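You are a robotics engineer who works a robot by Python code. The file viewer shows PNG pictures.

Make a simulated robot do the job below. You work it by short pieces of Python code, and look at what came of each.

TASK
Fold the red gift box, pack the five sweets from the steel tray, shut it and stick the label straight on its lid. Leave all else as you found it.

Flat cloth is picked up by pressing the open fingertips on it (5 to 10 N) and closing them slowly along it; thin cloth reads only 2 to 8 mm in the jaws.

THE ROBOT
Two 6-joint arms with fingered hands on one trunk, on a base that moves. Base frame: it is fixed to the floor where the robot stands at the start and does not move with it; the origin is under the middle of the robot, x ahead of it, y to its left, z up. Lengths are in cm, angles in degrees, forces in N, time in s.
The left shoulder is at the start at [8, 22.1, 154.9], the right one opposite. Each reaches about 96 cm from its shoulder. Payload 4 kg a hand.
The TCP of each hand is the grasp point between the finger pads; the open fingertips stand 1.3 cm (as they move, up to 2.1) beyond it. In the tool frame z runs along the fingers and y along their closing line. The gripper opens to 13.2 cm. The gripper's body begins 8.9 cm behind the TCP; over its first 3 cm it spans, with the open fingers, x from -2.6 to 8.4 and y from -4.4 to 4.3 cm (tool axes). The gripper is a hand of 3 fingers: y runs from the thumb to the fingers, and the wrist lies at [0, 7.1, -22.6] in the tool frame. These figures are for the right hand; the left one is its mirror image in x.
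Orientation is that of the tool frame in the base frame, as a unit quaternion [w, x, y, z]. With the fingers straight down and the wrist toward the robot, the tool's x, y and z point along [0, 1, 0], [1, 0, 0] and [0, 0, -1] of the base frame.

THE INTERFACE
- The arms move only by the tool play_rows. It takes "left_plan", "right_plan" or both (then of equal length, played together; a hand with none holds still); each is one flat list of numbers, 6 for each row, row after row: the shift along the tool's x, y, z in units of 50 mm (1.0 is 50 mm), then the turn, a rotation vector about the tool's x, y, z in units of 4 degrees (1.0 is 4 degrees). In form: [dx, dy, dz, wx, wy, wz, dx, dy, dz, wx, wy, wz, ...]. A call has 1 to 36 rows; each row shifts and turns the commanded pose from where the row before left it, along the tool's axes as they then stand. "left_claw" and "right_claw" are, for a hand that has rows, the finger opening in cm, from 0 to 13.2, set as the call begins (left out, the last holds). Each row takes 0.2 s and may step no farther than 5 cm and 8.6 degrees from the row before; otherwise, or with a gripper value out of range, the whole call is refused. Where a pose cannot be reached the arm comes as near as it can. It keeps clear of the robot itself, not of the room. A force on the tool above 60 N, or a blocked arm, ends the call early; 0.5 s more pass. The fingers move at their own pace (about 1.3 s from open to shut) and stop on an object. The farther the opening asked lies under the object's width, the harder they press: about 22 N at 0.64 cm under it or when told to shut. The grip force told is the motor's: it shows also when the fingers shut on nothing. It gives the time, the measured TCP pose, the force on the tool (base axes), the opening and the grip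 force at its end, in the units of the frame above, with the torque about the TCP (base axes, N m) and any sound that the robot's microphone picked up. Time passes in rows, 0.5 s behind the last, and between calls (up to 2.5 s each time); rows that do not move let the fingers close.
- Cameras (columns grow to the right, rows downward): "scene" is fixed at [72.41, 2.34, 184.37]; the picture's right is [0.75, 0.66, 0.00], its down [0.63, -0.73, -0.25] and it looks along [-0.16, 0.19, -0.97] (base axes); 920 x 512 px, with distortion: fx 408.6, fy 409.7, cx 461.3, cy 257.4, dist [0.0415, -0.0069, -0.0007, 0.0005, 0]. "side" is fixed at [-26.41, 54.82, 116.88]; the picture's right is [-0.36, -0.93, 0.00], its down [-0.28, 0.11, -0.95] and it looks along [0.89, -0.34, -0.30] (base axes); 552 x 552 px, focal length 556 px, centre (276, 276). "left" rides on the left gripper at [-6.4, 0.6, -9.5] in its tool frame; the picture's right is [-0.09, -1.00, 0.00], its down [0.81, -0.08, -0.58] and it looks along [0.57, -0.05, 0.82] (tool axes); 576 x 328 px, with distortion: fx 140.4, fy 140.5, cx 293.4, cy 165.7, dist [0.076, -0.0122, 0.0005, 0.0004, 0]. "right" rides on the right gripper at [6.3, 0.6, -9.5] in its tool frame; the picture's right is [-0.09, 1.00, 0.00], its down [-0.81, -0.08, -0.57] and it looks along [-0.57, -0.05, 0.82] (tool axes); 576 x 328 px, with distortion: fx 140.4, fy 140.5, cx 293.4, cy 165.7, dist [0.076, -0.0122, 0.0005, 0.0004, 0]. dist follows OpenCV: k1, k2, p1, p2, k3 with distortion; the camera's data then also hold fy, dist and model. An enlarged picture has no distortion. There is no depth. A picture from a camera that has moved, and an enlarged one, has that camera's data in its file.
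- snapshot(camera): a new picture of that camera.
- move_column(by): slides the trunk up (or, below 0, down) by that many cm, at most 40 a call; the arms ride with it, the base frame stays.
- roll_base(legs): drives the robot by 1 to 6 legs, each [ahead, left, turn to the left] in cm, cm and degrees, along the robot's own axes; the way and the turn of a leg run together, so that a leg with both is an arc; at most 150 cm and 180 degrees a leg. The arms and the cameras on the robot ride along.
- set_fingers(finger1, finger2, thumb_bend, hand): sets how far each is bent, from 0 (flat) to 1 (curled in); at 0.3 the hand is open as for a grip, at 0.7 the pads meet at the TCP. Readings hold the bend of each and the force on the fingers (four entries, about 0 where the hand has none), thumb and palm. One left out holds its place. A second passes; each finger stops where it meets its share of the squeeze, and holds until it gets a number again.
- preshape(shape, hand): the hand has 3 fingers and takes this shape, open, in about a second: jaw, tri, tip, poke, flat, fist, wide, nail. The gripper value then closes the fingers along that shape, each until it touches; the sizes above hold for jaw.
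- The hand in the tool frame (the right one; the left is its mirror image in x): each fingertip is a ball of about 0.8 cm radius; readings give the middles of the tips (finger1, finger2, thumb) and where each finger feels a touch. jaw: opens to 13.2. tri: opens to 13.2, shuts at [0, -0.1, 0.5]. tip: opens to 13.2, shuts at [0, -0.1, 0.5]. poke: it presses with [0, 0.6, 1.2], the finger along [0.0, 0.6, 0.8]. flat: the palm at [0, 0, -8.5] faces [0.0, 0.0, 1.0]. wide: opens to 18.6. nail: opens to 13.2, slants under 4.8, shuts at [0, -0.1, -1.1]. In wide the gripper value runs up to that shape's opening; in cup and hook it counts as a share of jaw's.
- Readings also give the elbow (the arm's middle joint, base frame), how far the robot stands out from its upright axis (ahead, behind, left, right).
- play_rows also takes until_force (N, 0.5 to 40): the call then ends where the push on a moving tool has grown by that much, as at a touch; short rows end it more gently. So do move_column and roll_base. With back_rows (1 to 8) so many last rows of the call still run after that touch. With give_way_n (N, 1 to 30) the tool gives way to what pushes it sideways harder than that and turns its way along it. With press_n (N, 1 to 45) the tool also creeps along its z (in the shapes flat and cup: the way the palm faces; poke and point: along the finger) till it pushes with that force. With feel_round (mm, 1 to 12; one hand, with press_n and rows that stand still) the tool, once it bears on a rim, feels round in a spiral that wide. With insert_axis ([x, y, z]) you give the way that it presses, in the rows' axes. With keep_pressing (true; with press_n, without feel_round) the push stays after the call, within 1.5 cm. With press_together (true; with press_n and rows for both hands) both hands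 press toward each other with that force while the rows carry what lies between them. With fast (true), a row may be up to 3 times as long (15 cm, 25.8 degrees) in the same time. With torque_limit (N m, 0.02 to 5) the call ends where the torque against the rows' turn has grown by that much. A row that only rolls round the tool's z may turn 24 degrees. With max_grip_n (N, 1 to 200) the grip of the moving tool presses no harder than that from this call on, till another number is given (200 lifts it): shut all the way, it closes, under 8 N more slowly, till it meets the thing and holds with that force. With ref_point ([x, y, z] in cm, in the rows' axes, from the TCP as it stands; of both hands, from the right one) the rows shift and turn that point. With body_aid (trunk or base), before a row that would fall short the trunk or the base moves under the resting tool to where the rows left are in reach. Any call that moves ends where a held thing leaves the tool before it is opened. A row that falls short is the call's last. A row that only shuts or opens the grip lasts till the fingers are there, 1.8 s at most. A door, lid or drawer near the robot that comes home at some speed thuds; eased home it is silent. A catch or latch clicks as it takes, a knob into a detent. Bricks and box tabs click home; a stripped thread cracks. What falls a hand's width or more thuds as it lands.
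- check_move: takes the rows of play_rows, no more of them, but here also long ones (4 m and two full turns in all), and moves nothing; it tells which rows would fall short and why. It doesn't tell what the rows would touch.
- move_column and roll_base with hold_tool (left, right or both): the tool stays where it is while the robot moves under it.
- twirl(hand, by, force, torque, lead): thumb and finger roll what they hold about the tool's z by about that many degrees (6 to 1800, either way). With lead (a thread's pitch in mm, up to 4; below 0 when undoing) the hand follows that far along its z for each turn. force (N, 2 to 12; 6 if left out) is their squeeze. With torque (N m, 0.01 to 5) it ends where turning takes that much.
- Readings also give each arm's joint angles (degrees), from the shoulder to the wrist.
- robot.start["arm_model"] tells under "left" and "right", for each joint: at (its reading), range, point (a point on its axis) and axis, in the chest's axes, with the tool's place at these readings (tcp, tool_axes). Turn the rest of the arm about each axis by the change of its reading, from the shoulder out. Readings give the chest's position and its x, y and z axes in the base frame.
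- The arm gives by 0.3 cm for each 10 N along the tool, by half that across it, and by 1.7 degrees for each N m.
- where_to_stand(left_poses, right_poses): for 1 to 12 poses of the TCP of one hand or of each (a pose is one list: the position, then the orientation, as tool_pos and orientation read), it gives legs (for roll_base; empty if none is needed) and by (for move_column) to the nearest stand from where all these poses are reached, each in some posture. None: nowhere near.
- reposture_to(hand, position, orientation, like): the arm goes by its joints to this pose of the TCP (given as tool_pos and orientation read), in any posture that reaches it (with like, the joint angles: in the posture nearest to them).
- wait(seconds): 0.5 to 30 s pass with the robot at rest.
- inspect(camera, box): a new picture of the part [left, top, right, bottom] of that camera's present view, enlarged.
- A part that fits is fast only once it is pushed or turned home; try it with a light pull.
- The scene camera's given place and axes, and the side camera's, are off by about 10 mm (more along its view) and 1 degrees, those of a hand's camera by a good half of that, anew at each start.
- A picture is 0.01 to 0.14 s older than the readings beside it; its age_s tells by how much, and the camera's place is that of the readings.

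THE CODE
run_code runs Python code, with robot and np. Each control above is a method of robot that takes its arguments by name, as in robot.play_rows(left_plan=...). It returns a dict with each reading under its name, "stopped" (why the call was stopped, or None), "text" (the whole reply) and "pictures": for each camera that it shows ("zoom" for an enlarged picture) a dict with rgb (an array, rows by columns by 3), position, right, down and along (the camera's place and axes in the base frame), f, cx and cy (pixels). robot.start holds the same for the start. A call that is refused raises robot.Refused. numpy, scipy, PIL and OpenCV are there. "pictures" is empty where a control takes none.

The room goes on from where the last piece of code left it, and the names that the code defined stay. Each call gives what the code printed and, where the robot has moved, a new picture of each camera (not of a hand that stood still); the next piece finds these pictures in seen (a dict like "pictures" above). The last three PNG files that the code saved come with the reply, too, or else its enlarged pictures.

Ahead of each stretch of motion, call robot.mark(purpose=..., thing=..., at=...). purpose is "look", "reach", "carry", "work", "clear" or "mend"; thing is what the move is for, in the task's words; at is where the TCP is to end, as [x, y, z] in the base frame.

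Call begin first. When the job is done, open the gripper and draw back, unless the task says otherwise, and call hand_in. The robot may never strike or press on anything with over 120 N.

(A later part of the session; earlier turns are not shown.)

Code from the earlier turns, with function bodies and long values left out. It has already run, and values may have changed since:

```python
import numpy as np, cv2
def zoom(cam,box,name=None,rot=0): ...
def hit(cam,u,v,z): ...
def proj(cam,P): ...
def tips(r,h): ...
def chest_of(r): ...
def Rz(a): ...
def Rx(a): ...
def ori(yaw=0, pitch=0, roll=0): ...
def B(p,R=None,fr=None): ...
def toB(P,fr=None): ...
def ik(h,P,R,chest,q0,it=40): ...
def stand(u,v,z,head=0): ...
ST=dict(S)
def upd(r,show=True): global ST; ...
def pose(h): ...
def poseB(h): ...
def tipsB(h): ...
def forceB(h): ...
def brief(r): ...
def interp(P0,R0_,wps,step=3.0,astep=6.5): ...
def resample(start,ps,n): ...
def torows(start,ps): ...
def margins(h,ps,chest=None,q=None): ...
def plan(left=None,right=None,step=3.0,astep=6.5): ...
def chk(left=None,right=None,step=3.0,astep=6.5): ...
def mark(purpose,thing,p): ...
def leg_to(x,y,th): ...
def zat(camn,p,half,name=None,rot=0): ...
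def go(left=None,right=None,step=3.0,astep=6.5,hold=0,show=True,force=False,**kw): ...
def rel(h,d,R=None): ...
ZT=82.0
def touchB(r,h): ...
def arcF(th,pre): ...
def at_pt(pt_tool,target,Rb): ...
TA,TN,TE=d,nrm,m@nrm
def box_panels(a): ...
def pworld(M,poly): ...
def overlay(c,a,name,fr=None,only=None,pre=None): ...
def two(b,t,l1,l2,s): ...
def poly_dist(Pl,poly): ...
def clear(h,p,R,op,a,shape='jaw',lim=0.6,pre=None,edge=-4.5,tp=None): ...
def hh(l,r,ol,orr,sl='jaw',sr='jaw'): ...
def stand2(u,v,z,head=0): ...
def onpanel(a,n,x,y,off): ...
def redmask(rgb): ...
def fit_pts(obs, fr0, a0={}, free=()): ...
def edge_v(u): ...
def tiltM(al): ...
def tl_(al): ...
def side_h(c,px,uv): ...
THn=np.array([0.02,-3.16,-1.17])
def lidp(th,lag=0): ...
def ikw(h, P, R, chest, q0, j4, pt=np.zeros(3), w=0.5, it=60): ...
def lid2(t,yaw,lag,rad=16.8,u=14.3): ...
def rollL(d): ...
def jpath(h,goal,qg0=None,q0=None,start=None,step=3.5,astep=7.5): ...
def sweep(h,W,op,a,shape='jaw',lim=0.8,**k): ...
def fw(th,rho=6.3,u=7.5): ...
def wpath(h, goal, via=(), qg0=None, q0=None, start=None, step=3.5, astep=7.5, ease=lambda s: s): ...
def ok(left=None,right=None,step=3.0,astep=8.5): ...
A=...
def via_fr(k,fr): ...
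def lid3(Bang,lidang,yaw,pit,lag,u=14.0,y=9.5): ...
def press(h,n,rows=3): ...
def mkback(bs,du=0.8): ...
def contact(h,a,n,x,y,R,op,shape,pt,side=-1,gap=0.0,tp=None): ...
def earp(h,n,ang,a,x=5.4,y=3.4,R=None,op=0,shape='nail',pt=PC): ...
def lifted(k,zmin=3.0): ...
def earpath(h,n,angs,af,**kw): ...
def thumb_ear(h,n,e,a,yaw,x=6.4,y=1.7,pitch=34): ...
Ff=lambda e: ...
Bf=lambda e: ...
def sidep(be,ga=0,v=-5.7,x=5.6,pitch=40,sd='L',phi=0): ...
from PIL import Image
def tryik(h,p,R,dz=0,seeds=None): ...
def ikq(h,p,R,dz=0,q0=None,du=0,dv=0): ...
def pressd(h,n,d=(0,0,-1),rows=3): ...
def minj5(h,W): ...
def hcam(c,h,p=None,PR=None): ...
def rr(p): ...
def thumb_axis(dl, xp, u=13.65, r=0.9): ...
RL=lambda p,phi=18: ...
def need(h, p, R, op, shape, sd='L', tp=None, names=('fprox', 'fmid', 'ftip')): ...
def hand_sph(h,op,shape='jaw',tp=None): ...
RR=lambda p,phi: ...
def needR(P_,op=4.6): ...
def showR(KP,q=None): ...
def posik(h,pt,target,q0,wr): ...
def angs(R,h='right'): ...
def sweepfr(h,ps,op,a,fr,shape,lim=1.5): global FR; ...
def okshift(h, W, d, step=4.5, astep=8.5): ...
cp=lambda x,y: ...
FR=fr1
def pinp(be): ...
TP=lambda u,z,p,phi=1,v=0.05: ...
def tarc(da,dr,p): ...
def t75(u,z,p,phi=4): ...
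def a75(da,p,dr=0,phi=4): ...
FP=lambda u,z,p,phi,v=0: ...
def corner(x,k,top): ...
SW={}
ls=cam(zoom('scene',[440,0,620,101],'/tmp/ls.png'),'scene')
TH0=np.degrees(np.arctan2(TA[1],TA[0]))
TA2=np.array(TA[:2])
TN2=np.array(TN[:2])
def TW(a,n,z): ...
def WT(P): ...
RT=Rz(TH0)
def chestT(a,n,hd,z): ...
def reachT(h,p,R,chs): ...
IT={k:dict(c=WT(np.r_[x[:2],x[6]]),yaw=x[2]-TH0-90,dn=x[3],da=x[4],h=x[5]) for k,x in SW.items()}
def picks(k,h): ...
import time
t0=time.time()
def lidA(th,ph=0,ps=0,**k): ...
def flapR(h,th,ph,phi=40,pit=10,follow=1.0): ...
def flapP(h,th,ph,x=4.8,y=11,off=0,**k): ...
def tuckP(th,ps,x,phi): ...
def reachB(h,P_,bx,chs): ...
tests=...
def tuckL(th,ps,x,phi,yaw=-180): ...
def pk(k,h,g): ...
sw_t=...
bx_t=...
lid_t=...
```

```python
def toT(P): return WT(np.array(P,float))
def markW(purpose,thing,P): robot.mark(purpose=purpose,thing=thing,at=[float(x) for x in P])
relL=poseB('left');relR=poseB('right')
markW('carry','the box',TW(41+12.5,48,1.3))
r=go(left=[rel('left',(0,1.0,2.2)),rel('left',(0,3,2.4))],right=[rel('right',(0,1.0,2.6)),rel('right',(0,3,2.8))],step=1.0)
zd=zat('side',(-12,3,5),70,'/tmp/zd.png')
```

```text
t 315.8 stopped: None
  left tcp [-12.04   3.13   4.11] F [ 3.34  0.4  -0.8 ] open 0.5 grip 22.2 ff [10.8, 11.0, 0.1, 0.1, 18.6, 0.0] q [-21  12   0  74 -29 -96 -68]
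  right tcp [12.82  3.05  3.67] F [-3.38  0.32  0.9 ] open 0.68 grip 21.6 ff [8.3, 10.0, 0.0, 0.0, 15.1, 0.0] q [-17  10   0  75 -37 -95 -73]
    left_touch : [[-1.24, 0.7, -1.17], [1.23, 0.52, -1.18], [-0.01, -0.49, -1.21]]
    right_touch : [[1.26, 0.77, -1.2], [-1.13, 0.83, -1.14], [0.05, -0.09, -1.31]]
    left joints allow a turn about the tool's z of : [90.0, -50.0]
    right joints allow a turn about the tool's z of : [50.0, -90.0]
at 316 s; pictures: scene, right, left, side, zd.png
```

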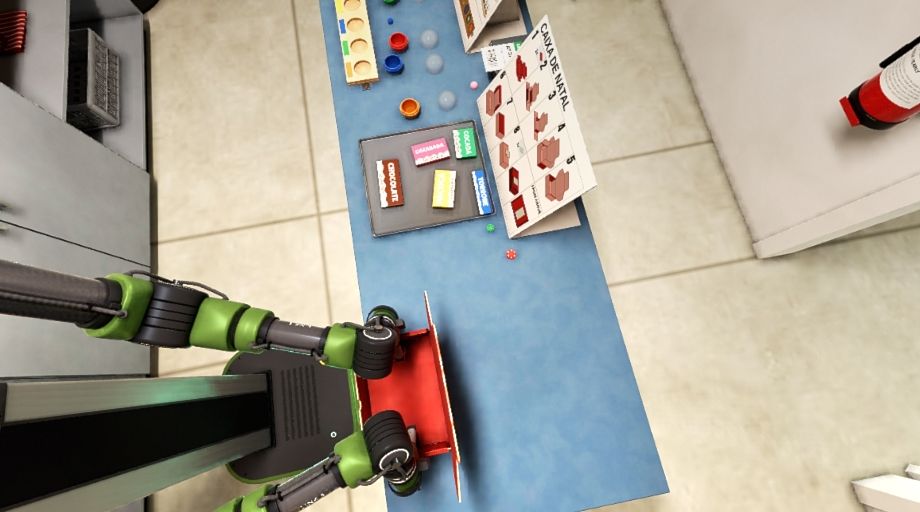

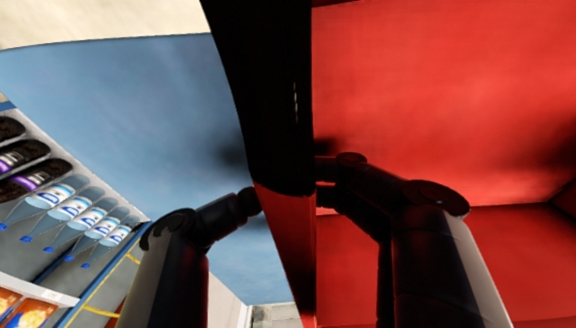

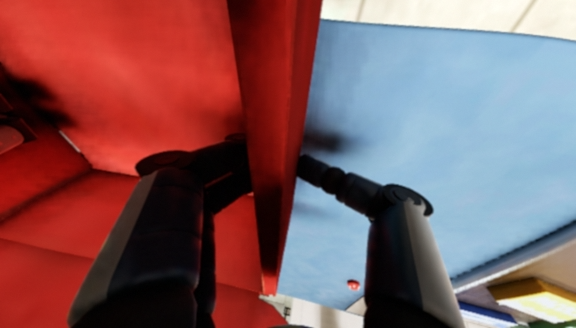

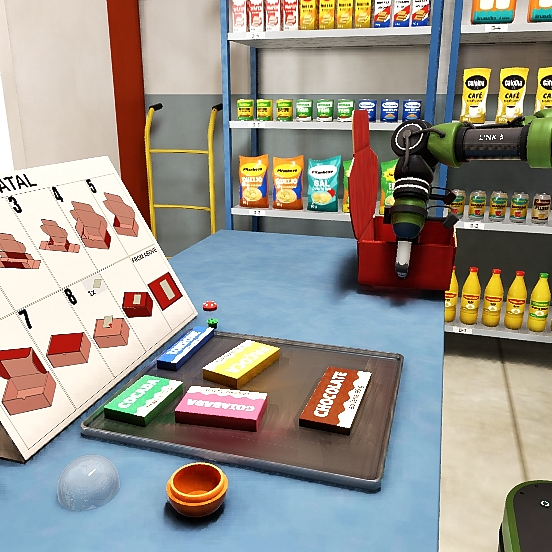

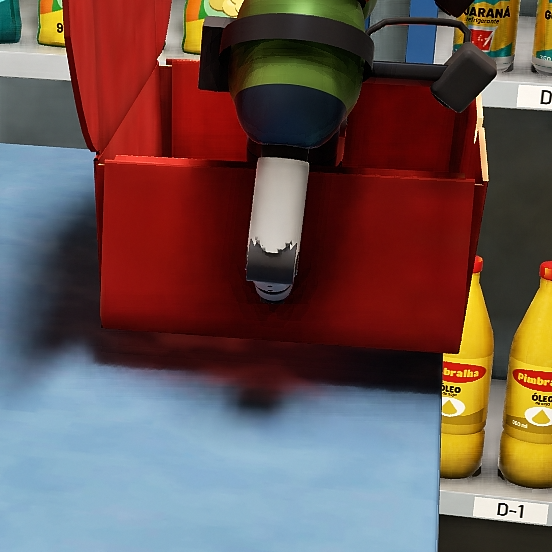

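```python
Pl0,Pr0=pose('left')[0].copy(),pose('right')[0].copy();Rl0=pose('left')[1].copy()
FRc=(tuple(B((0.2,2.92,0))[:2]),FR[1])
r=robot.roll_base(legs=[[16,17,0]]);upd(r);ch=chest_of(ST)
print(ST['robot x, y, heading'],WT(np.r_[ST['robot x, y, heading'][:2],ZT]))
Pl1,Pr1=pose('left')[0],pose('right')[0]
dy=np.degrees(np.arctan2(*(Pr1-Pl1)[1::-1])-np.arctan2(*(Pr0-Pl0)[1::-1]))
FR=(tuple((Pl1+Pr1)[:2]/2+Rz(dy)[:2,:2]@(np.array(FRc[0])-(Pl0+Pr0)[:2]/2)),FR[1]+dy)
print(FR,WT(np.r_[FR[0],ZT]),poseB('left')[0],poseB('right')[0])
```

```text
t 318.4 stopped: None
  left tcp [-28.65  19.23   4.1 ] F [ 2.88  0.17 -0.8 ] open 0.5 grip 22.0 ff [10.9, 10.9, 0.1, 0.0, 18.6, 0.0] q [-21  12   0  74 -29 -96 -68]
  right tcp [-3.96 19.1   3.87] F [-3.12 -0.35  1.1 ] open 0.68 grip 21.3 ff [8.5, 10.5, 0.0, 0.1, 16.0, 0.0] q [-17  10   0  75 -37 -95 -73]
    left_touch : [[-1.16, 0.59, -1.21], [1.23, 0.6, -1.2], [-0.03, -0.4, -1.29]]
    right_touch : [[1.07, 0.84, -1.13], [-1.12, 0.83, -1.05], [-0.01, -0.15, -1.37]]
[28.68, -25.84, 52.4] [38.5  -2.79  0.  ]
((np.float64(61.97766633124298), np.float64(12.2507856708948)), np.float64(-37.25766039752597)) [41.4  47.72  0.  ] [-12.16   0.21   4.1 ] [12.53  0.13  3.87]
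at 318 s; pictures: scene, right, left, side
```

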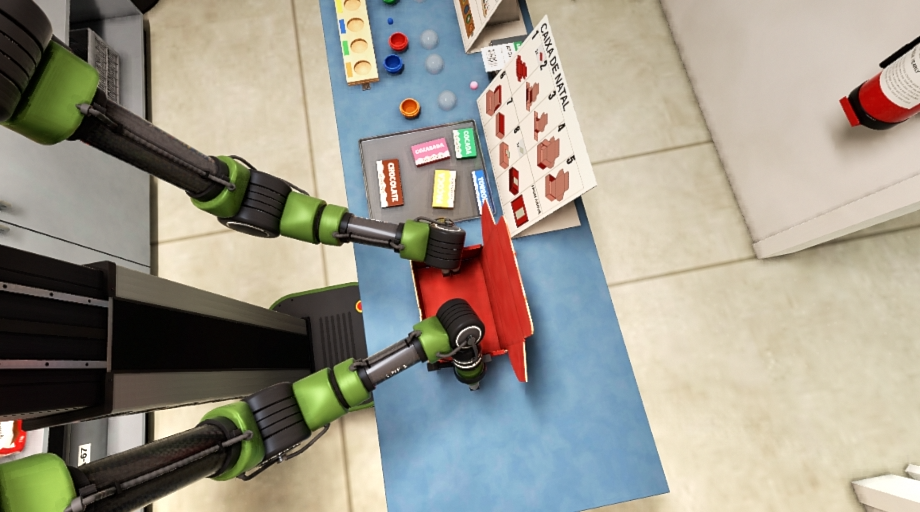

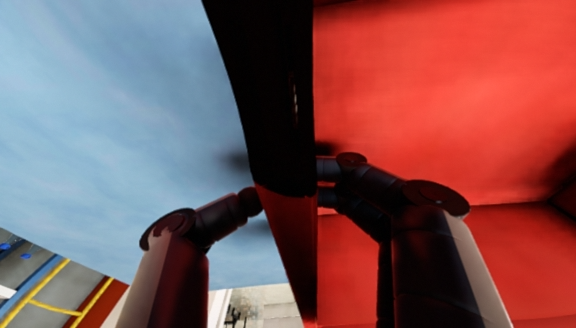

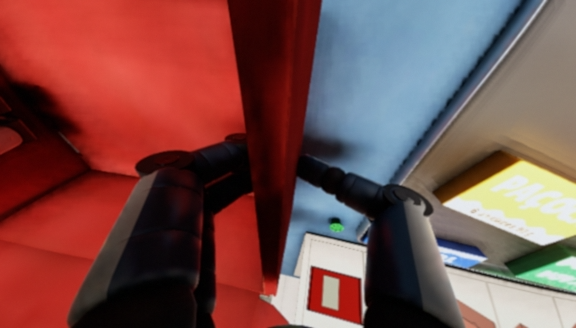

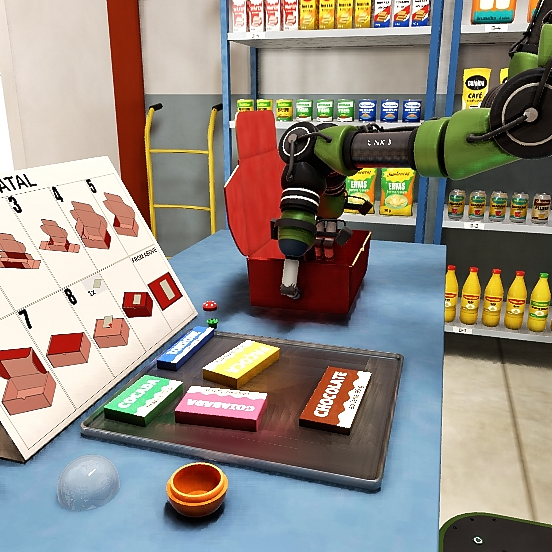

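```python
r=go(left=[rel('left',(0,0,-1.4),)+(0.8,),rel('left',(0,0,-2.3))+(0.3,)],right=[rel('right',(0,0,-1.5))+(0.8,),rel('right',(0,0,-2.5))+(0.3,)],until_force=6)
mark('clear','the box',(12.5,-1,12))
r=robot.play_rows(left_plan=[0.]*6,right_plan=[0.]*6,left_claw=3.2,right_claw=3.2);upd(r)
pl,Rl=poseB('left');pr,Rr=poseB('right')
Wl=[(pl+np.array([0,0,7]),Rl),((-12.5,-1.5,12.5),RL(9,8))];Wr=[(pr+np.array([0,0,7.4]),Rr),((12.5,-1.5,12.5),RR(4,8))]
print(sweep('left',Wl,3.2,A,'nail'),sweep('right',Wr,3.2,A,'nail'))
r=go(left=Wl,right=Wr,step=2.5)
```

```text
t 320.6 stopped: stopped in row 6 (right hand): the force on the tool changed by as much as was asked; the commanded pose now lies on the row's line, as far along as the tool got
  left tcp [-12.12   0.26   2.  ] F [ 1.56 -0.57 -0.1 ] open 0.51 grip 22.2 ff [9.7, 11.5, 0.1, 0.0, 20.5, 0.0] q [-21  12   0  70 -29 -92 -67]
  right tcp [12.58  0.2   1.63] F [-0.33  0.76  1.2 ] open 0.73 grip 21.9 ff [7.6, 10.4, 0.0, 0.0, 18.4, 0.0] q [-17  11   0  70 -37 -92 -70]
    left_touch : [[-1.24, 0.67, -1.16], [1.14, 0.55, -1.32], [0.01, -0.38, -1.16]]
    right_touch : [[1.24, 0.79, -1.22], [-1.27, 0.89, -1.06], [0.04, -0.04, -1.36]]
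    left joints allow a turn about the tool's z of : [90.0, -250.0]
    right joints allow a turn about the tool's z of : [250.0, -90.0]
    stopped in row 6 (right hand) : the force on the tool changed by as much as was asked; the commanded pose now lies on the row's line, as far along as the tool got
t 322.7 stopped: None
  left tcp [-12.12   0.21   1.97] F [ 0.2 -0.1  0. ] open 3.28 grip 0.1 ff [0.1, 0.0, 0.1, 0.1, 0.1, 0.1] q [-21  12   0  70 -29 -92 -66]
  right tcp [12.54  0.05  1.81] F [ 0.12 -0.16 -0.6 ] open 3.23 grip 0.1 ff [0.0, 0.1, 0.0, 0.1, 0.0, 0.1] q [-17  11   0  70 -37 -92 -70]
    left_mean force : [0.25, 0.19, 0.07]
    right_mean force : [-0.07, -0.07, 0.59]
    left joints allow a turn about the tool's z of : [90.0, -250.0]
    right joints allow a turn about the tool's z of : [250.0, -90.0]
{} {}
t 325.1 stopped: None
  left tcp [-12.66  -1.83  12.4 ] F [-0.46  0.28  0.8 ] open 3.28 grip 0.1 ff [0.0, 0.1, 0.0, 0.0, 0.1, 0.0] q [ -23    4    0   97  -33 -105  -72]
  right tcp [12.77 -1.77 12.38] F [ 0.4 -0.7 -0.3] open 3.23 grip 0.2 ff [0.1, 0.1, 0.0, 0.0, 0.0, 0.0] q [ -17    2    0   99  -37 -102  -78]
    left joints allow a turn about the tool's z of : [90.0, -20.0]
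    right joints allow a turn about the tool's z of : [20.0, -90.0]
at 325 s; pictures: scene, right, left, side
```

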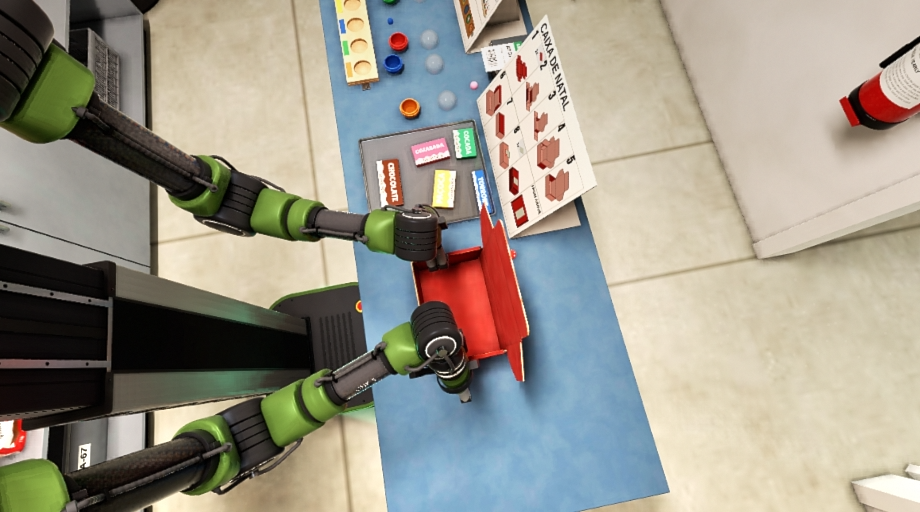

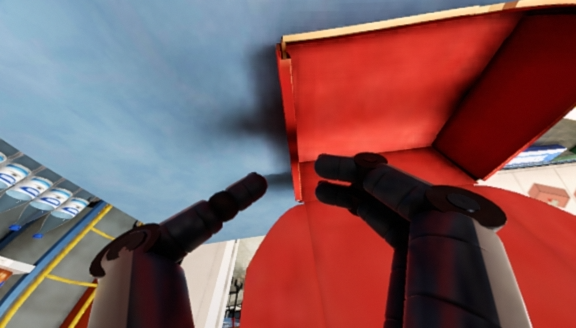

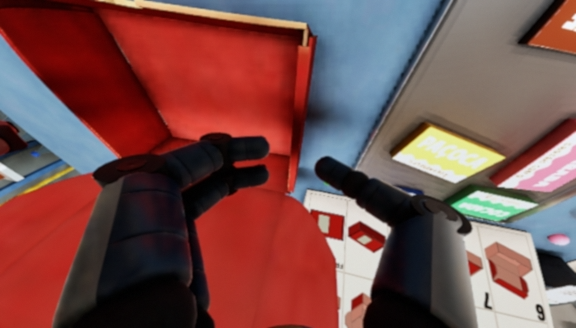

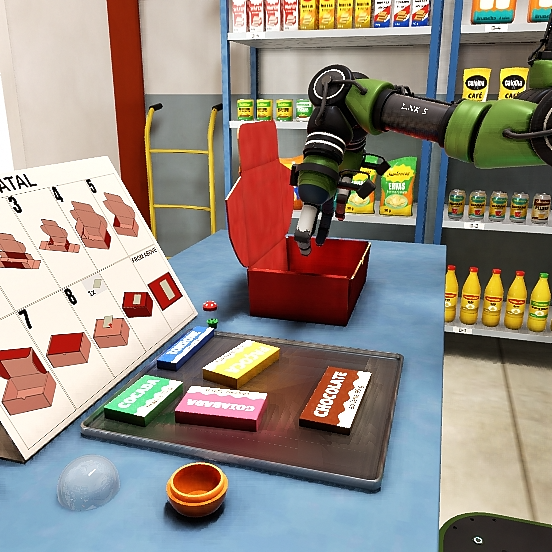

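```python
markW('reach','the sweets on the tray',TW(4.6,36.2,8))
for h in('left','right'):
    r=robot.preshape(shape='jaw',hand=h);upd(r,show=False)
r=robot.roll_base(legs=[[0,21.5,0]]);upd(r);ch=chest_of(ST)
print(ST['robot x, y, heading'],WT(np.r_[ST['robot x, y, heading'][:2],ZT]),WT(pose('left')[0]),WT(pose('right')[0]))
zs=zat('scene',(0,0,5),70,'/tmp/zs.png')
overlay(zs,dict(A,lid=0),'/tmp/zs_o.png',only=['base','F','B','R','L','lid','dR','dL','tuck'])
zd=zat('side',(-12,0,10),100,'/tmp/zd.png')
```

```text
t 329.2 stopped: None
  left tcp [-34.28  -1.7   12.37] F [ 0.78 -0.03 -0.2 ] open 13.22 grip 0.0 ff [0.0, 0.0, 0.0, 0.0, 0.1, 0.0] q [ -23    4    0   97  -33 -105  -72]
  right tcp [-9.07 -1.45 12.42] F [-0.1 -0.2 -0.2] open 13.13 grip 0.1 ff [0.0, 0.0, 0.1, 0.0, 0.0, 0.0] q [ -17    2    0   99  -37 -102  -78]
[11.58, -12.83, 52.3] [17.02 -3.02  0.  ] [ 7.14 45.65 12.37] [32.35 46.17 12.42]
at 329 s; pictures: scene, right, left, side, zs.png, zs_o.png, zd.png
```

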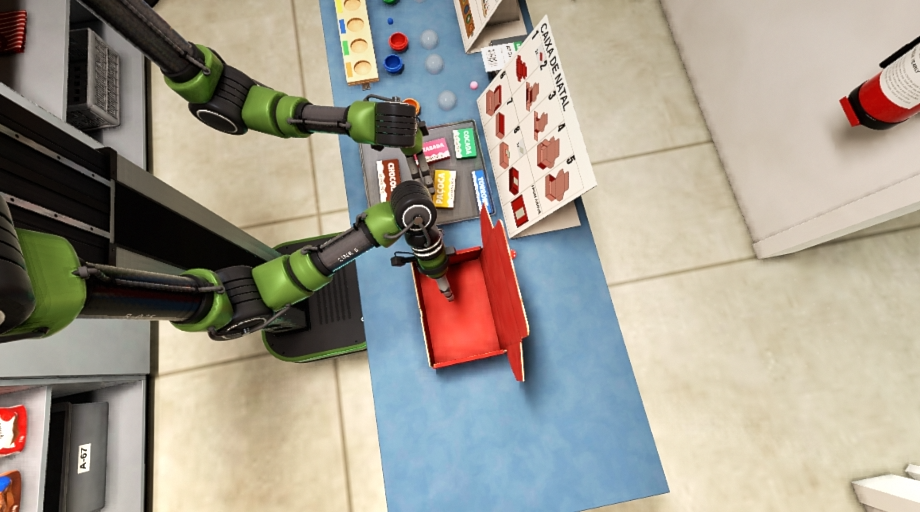

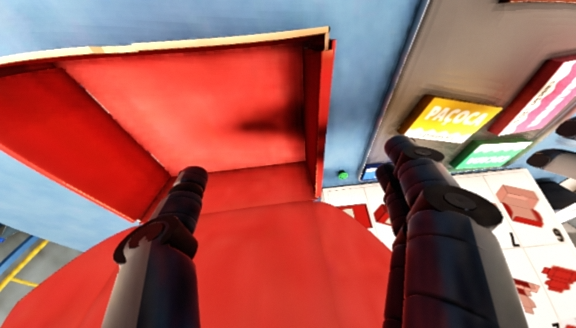

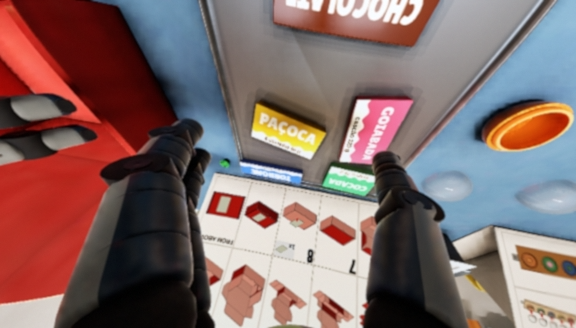

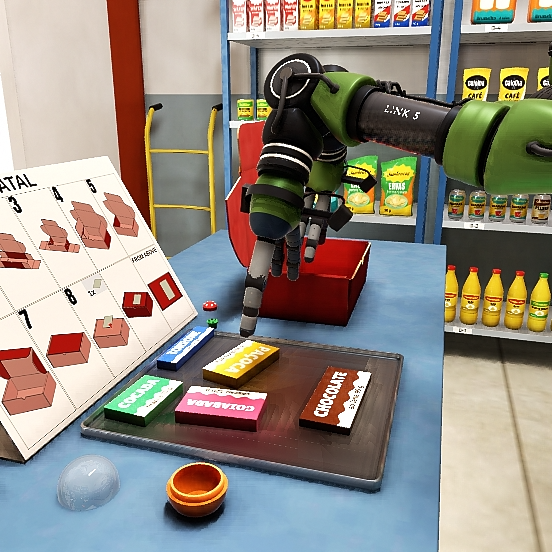

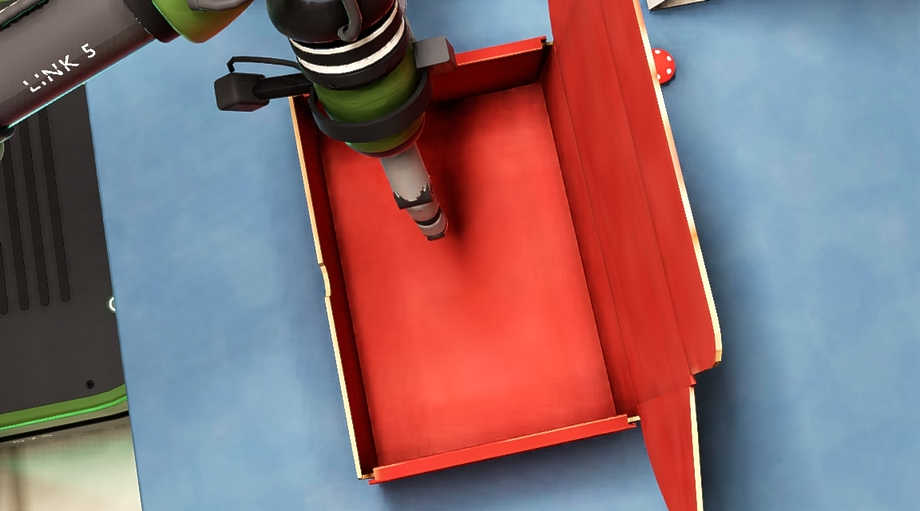

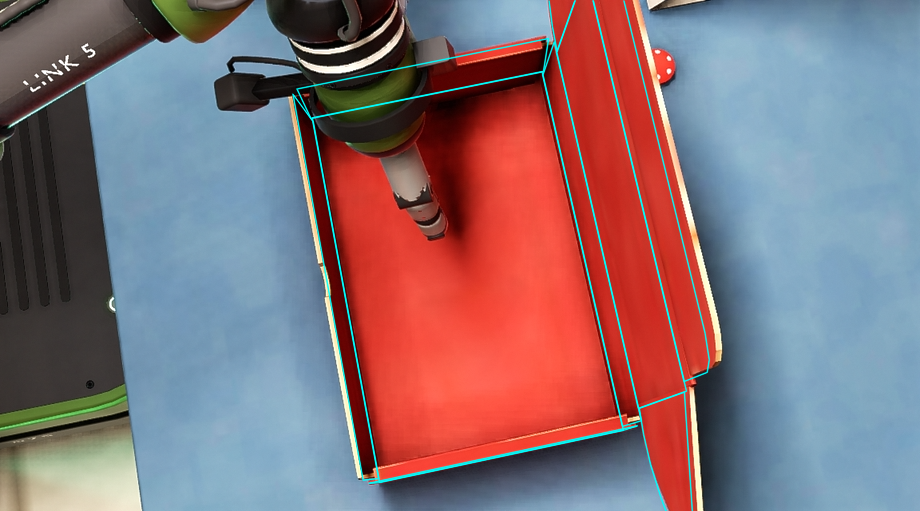

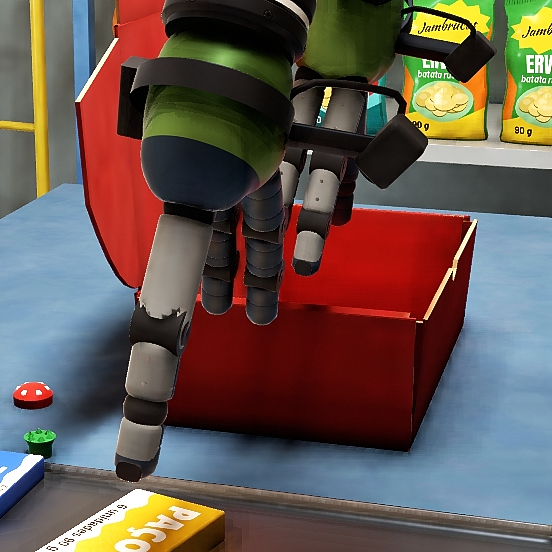

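```python
A.update(lid=-1.0,B=86.5,F=86,dR=4,dL=0,tuck=0)
def TB(p,R,*s): return (toB(TW(*p)),Rz(-FR[1])@RT@R)+tuple(s)
def poseT(h): P,R=pose(h);return WT(P),RT.T@R
def tipsT(h): return np.array([WT(p) for p in tips(ST,h)])
it=IT['chocolate'];Rc=Rz(it['yaw'])@ori(180,0);c=it['c']
Wr=[TB((20,41,12.5),Rz(125)@ori(0,0)@np.eye(3)),TB((8,37,8.5),Rz(165)@ori(0,0)),TB((c[0],c[1],5.5),Rc)]
Wr[0]=TB((21,41,12.5),Rx(6)@ori(122,0))
Wl=[TB((-6,45,13.5),RL(8,10)),TB((-15,46,14),RL(5,12))]
print(sweep('right',Wr,7.6,A,'jaw'),margins('right',plan(right=Wr)['right']))
ps=plan(Wl,Wr,astep=7.5);print(min(hh((toB(a[0]),Rz(-FR[1])@a[1]),(toB(b[0]),Rz(-FR[1])@b[1]),7.6,7.6)[0] for a,b in zip(ps['left'],ps['right'])))
markW('reach','the chocolate',TW(c[0],c[1],2.4))
r=go(left=Wl,right=Wr,astep=7.5,right_claw=7.6,left_claw=7.6)
print(ST['right_fingertips'],tipsT('right'))
rawr=robot.snapshot(camera='right')['pictures']['right'];cr=hcam(rawr,'right')
def drawbox(c,xs,name,sc=2):
    im=cv2.resize(c['rgb'],None,fx=sc,fy=sc,interpolation=cv2.INTER_CUBIC)
    for x in xs:
        for top in(0,1):
            p=np.array([corner(x,k,top) for k in('TL','TR','BR','BL','TL')]);p=np.concatenate([np.linspace(a,b,8) for a,b in zip(p,p[1:])])
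            cv2.polylines(im,[np.round((proj(c,p)+0.5)*sc*8).astype(np.int32)],False,(0,255,255),1,cv2.LINE_AA,3)
    Image.fromarray(im).save(name)
drawbox(cr,[SW['chocolate']],'/tmp/cr_o.png')
```

```text
{} {'margin': np.float64(13.8), 'at': 0, 'n': 14, 'err': np.float64(0.0), 'dq': np.float64(5.1), 'q': array([ -55,    7,    0,   81,  -35,  -68, -115])}
2.6
t 333.0 stopped: None
  left tcp [-56.45  -0.82  13.86] F [-0.19 -0.9  -0.1 ] open 7.57 grip 0.0 ff [0.0, 0.0, 0.0, 0.0, 0.1, 0.0] q [  7  -2   0 106 -33 -87 -97]
  right tcp [-37.02 -11.24   5.41] F [-0.1  0.3  0.5] open 7.63 grip 0.0 ff [0.0, 0.0, 0.0, 0.0, 0.0, 0.1] q [ -55    6    0   82  -36  -68 -114]
    left joints allow a turn about the tool's z of : [60.0, -40.0]
    right joints allow a turn about the tool's z of : [90.0, -40.0]
[[1.21, 4.62, 0.46], [-1.19, 4.6, 0.59], [-0.03, -4.62, 0.39]] [[ 5.52 31.42  4.94]
 [ 3.12 31.54  4.82]
 [ 4.67 40.7   5.02]]
at 333 s; pictures: scene, right, left, side, cr_o.png
```

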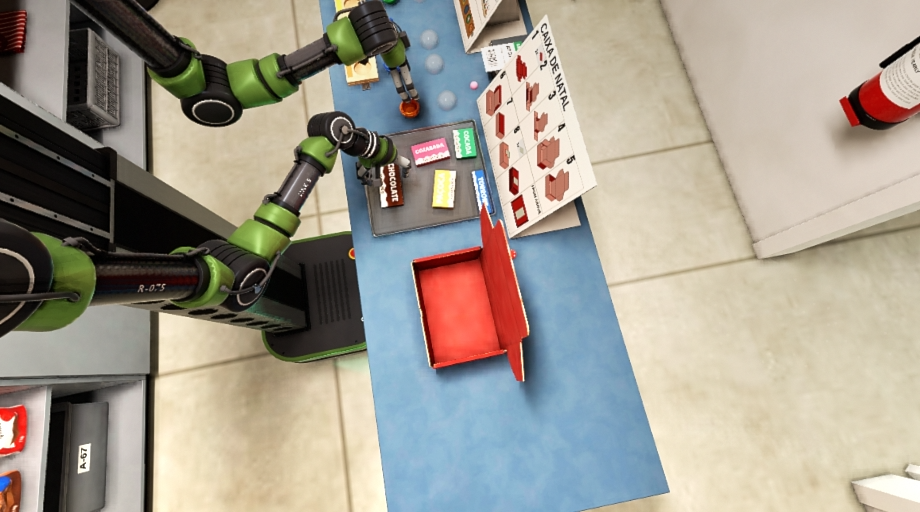

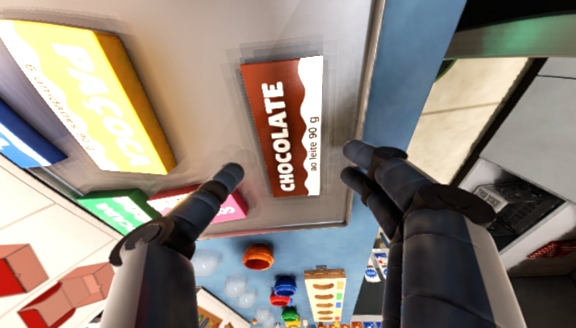

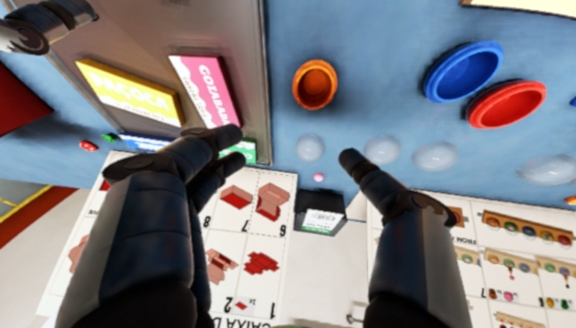

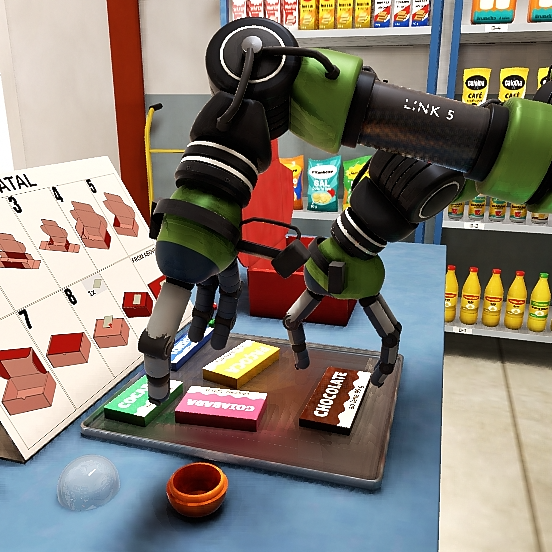

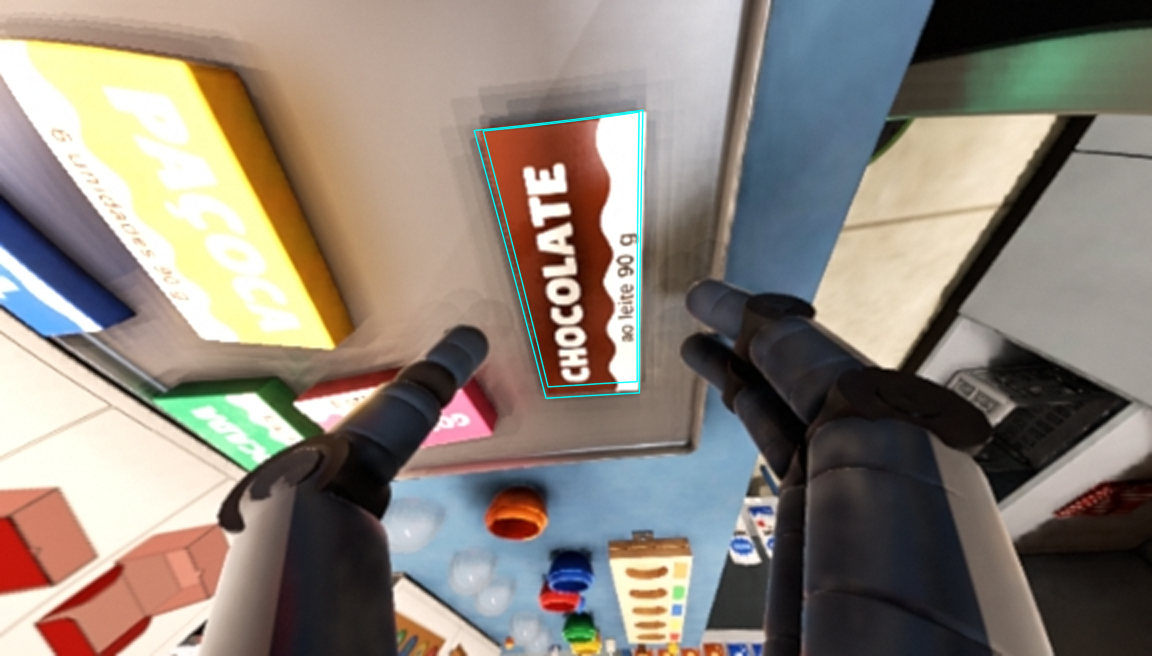

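```python
PRl1=(pose('left')[0].copy(),pose('left')[1].copy())
rawl1=robot.snapshot(camera='left')['pictures']['left']
zl1=zoom('left',[270,170,375,245],'/tmp/zl1.png',rot=180)
r=go(right=[TB((c[0],c[1],2.3),Rc,1.6),TB((c[0],c[1],1.45),Rc,0.3)],until_force=4)
print(tipsT('right'),poseT('right')[0])
```

```text
t 335.8 stopped: stopped in row 5 (right hand): the force on the tool changed by as much as was asked; the commanded pose now lies on the row's line, as far along as the tool got
  left tcp [-56.45  -0.8   13.86] F [-0.02 -0.64 -0.2 ] open 7.57 grip 0.0 ff [0.0, 0.0, 0.0, 0.0, 0.0, 0.0] q [  7  -2   0 106 -33 -87 -97]
  right tcp [-36.74 -11.16   1.82] F [-1.04  0.71  0.  ] open 7.71 grip 0.0 ff [0.0, 0.0, 0.0, 0.0, 0.0, 0.0] q [ -55    8    0   74  -37  -64 -111]
    right joints allow a turn about the tool's z of : [300.0, -40.0]
    stopped in row 5 (right hand) : the force on the tool changed by as much as was asked; the commanded pose now lies on the row's line, as far along as the tool got
[[ 5.79 31.49  1.38]
 [ 3.41 31.57  1.38]
 [ 4.98 40.87  1.44]] [ 4.79 36.17  1.82]
at 336 s; pictures: scene, right, side, zl1.png
```

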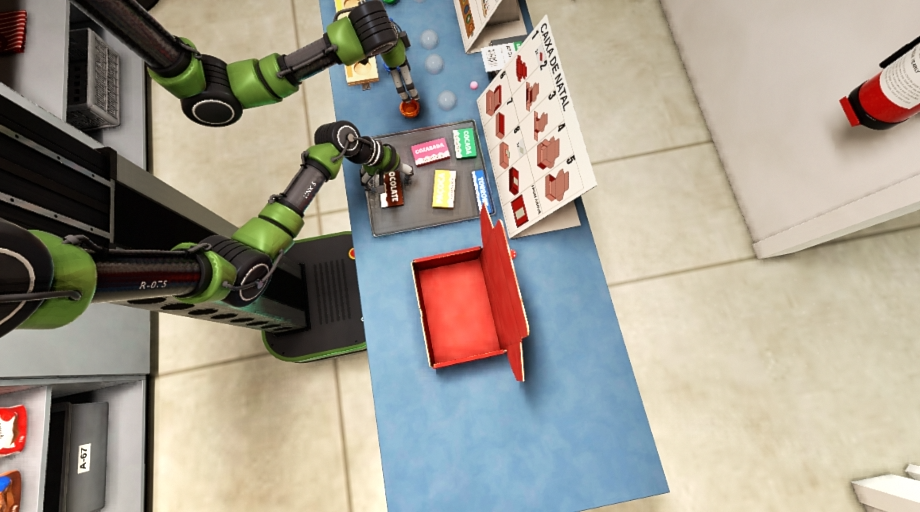

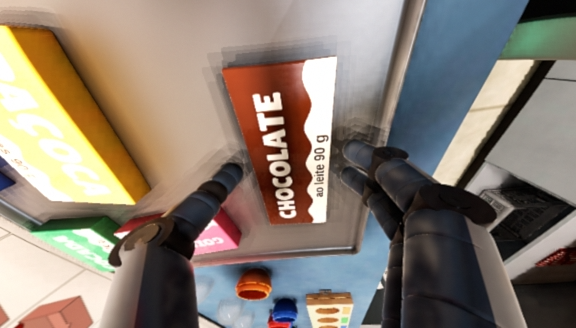

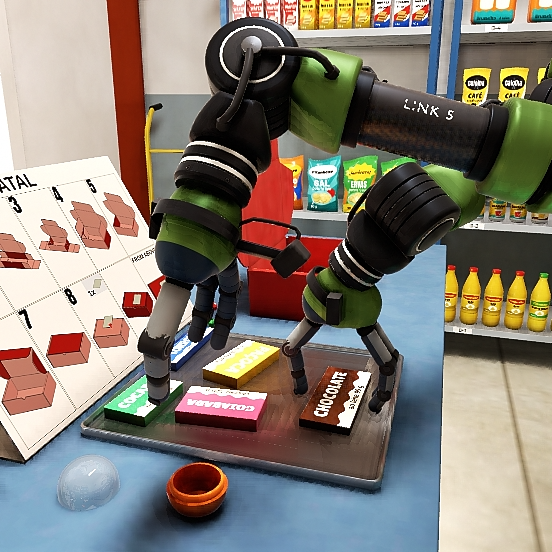

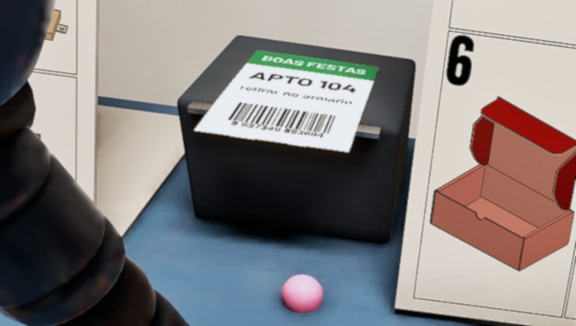

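```python
r=robot.play_rows(right_plan=[0.]*6*2,press_n=2.5);upd(r,show=False);print(tipsT('right'),forceB('right'))
r=robot.play_rows(right_plan=[0.]*6*4,right_claw=0,max_grip_n=12,press_n=2);upd(r)
print(tipsT('right'),[None if t is None else WT(B(t)) for t in touchB(r,'right')])
zd=zoom('side',[270,340,400,440],'/tmp/zd.png')
```

```text
[[ 5.74 31.48  1.26]
 [ 3.36 31.55  1.26]
 [ 4.91 40.85  1.32]] [1.26 0.33 3.7 ]
t 337.9 stopped: None
  left tcp [-56.45  -0.82  13.86] F [-0.38 -0.16 -0.1 ] open 7.57 grip 0.0 ff [0.0, 0.0, 0.0, 0.0, 0.1, 0.0] q [  7  -2   0 106 -33 -87 -97]
  right tcp [-36.81 -11.12   1.7 ] F [-0.4  0.2  2. ] open 5.43 grip 12.2 ff [4.9, 5.1, 0.1, 0.2, 7.4, 0.0] q [ -55    8    0   74  -37  -63 -111]
    left_mean force : [0.02, 0.22, -0.05]
    right_mean force : [-0.12, 0.0, 2.78]
    right_touch : [[1.09, 2.99, 0.7], [-1.21, 3.16, 0.63], [-0.01, -2.95, 0.41]]
    right joints allow a turn about the tool's z of : [300.0, -40.0]
[[ 5.7  32.64  1.18]
 [ 3.4  32.74  1.14]
 [ 4.92 39.8   1.32]] [array([ 5.68, 33.16,  1.01]), array([ 3.37, 33.1 ,  1.07]), array([ 4.85, 39.15,  1.28])]
at 338 s; pictures: scene, right, side, zd.png
```

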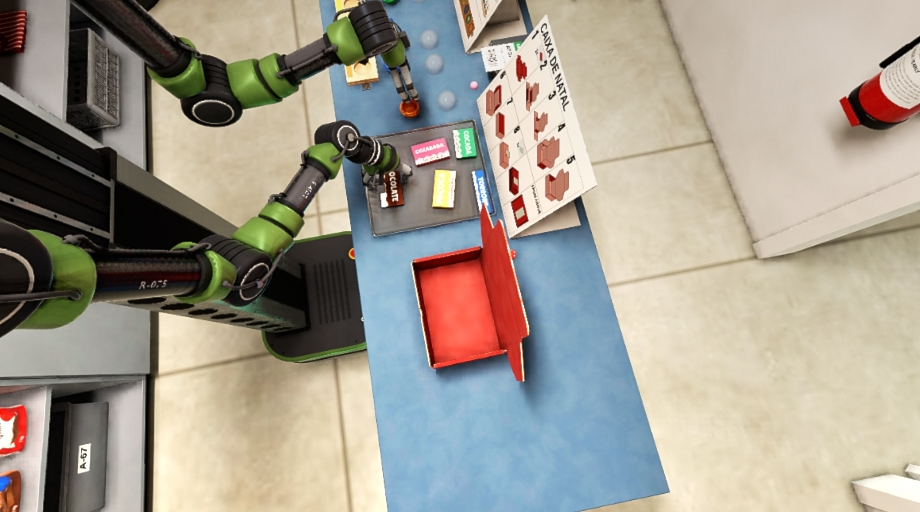

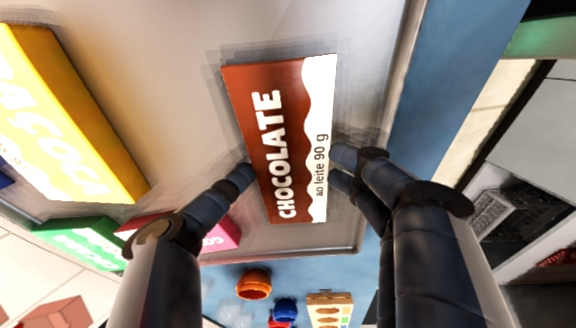

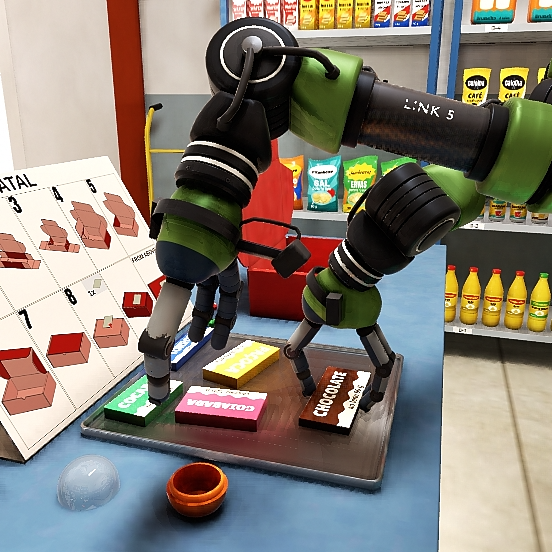

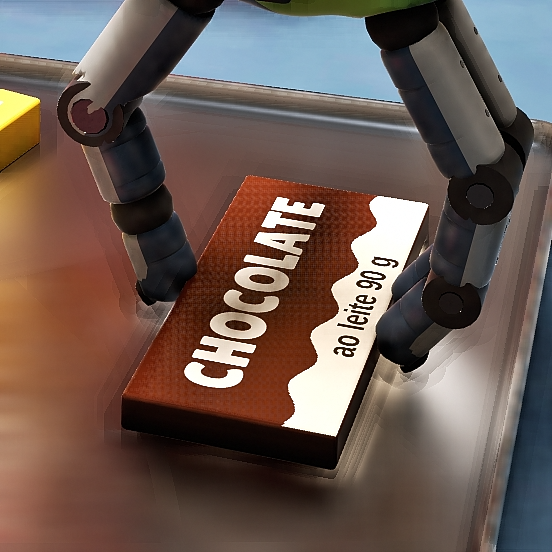

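```python
p0,R0c=poseT('right')
Rb=ori(90,0)
W=[TB(p0+np.array([0,0,2.0]),R0c,0.9),TB(p0+np.array([3,0.8,7]),ori(168,0)),TB((18,41,12.5),ori(135,0)),((-8,-2,13),ori(100,0)),((2,-0.3,13),Rb),((4.6,0.3,11.5),Rb)]
mark('carry','the chocolate',(4.6,0.3,1.7))
r=go(right=W,step=3.2,astep=7.5)
zs=zat('scene',(0,0,5),70,'/tmp/zs.png')
```

```text
t 342.7 stopped: None
  left tcp [-56.29  -0.74  14.07] F [ 0.2 -0.1  0.2] open 7.57 grip 0.1 ff [0.0, 0.0, 0.0, 0.1, 0.1, 0.0] q [  7  -2   0 106 -33 -87 -97]
  right tcp [ 4.8   0.2  11.62] F [-0.46  0.28 -0.3 ] open 5.37 grip 12.2 ff [5.6, 5.7, 0.0, 0.0, 11.3, 0.1] q [  0   7   0  92 -40 -96 -96]
    right_touch : [[1.25, 2.86, 0.51], [-1.06, 2.84, 0.5], [0.03, -2.88, 0.46]]
    right joints allow a turn about the tool's z of : [30.0, -70.0]
at 343 s; pictures: scene, right, side, zs.png
```

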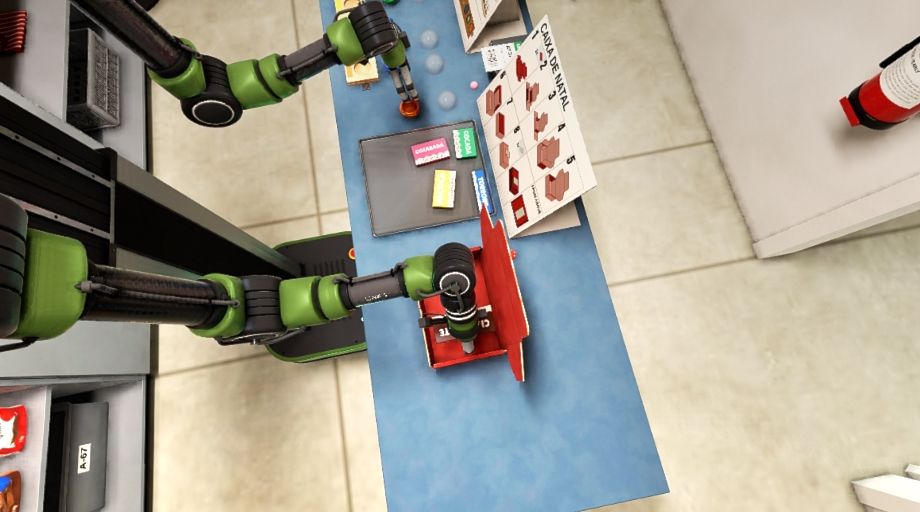

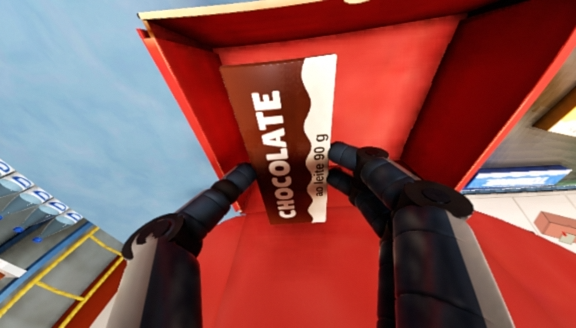

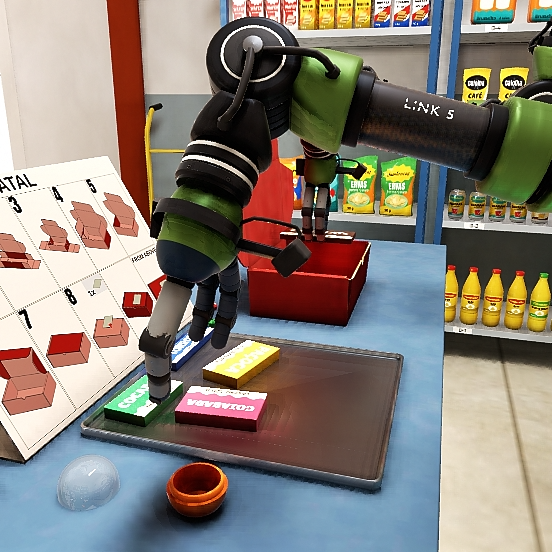

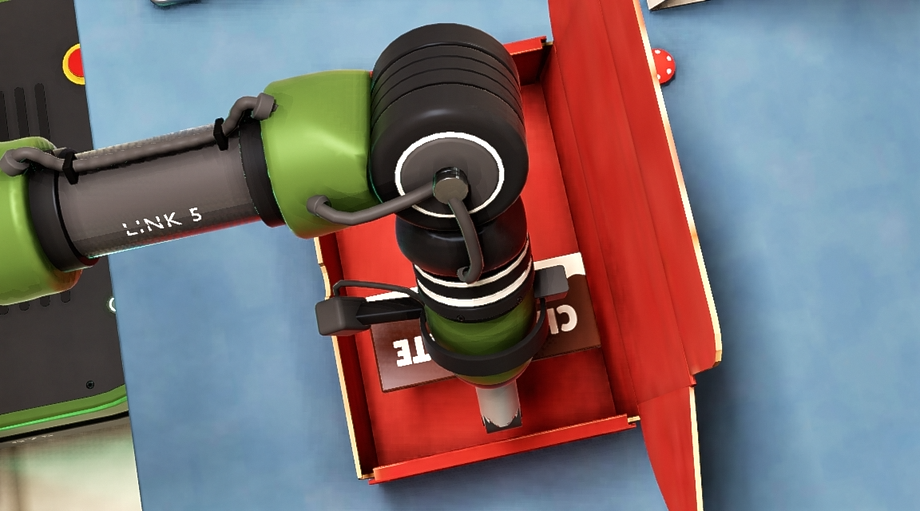

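```python
import inspect as _i
C={n:robot.snapshot(camera=n)['pictures'][n] for n in('scene','side')}
Image.fromarray(C['scene']['rgb']).save('s.png')
z=zat('scene',(0,0,4),70,'z1.png')
z2=zat('side',(0,0,8),110,'z2.png')
print(A)
print(poseB('right'),poseT('left'))
```

```text
{'B': 86.5, 'F': 86, 'lid': -1.0, 'FL': 90, 'FR': 90, 'dR': 4, 'BR': 90, 'BL': 90, 'L': 90, 'iL': 180, 'R': 90, 'iR': 180, 'dL': 0, 'tuck': 0}
(array([ 4.8 ,  0.2 , 11.62]), array([[ 0.  , -1.  , -0.01],
       [-1.  , -0.  ,  0.01],
       [-0.01,  0.01, -1.  ]])) (array([-14.87,  46.38,  14.07]), array([[ 0.  ,  1.  ,  0.09],
       [ 0.98, -0.02,  0.21],
       [ 0.21,  0.09, -0.97]]))
at 343 s; pictures: s.png, z1.png, z2.png
```

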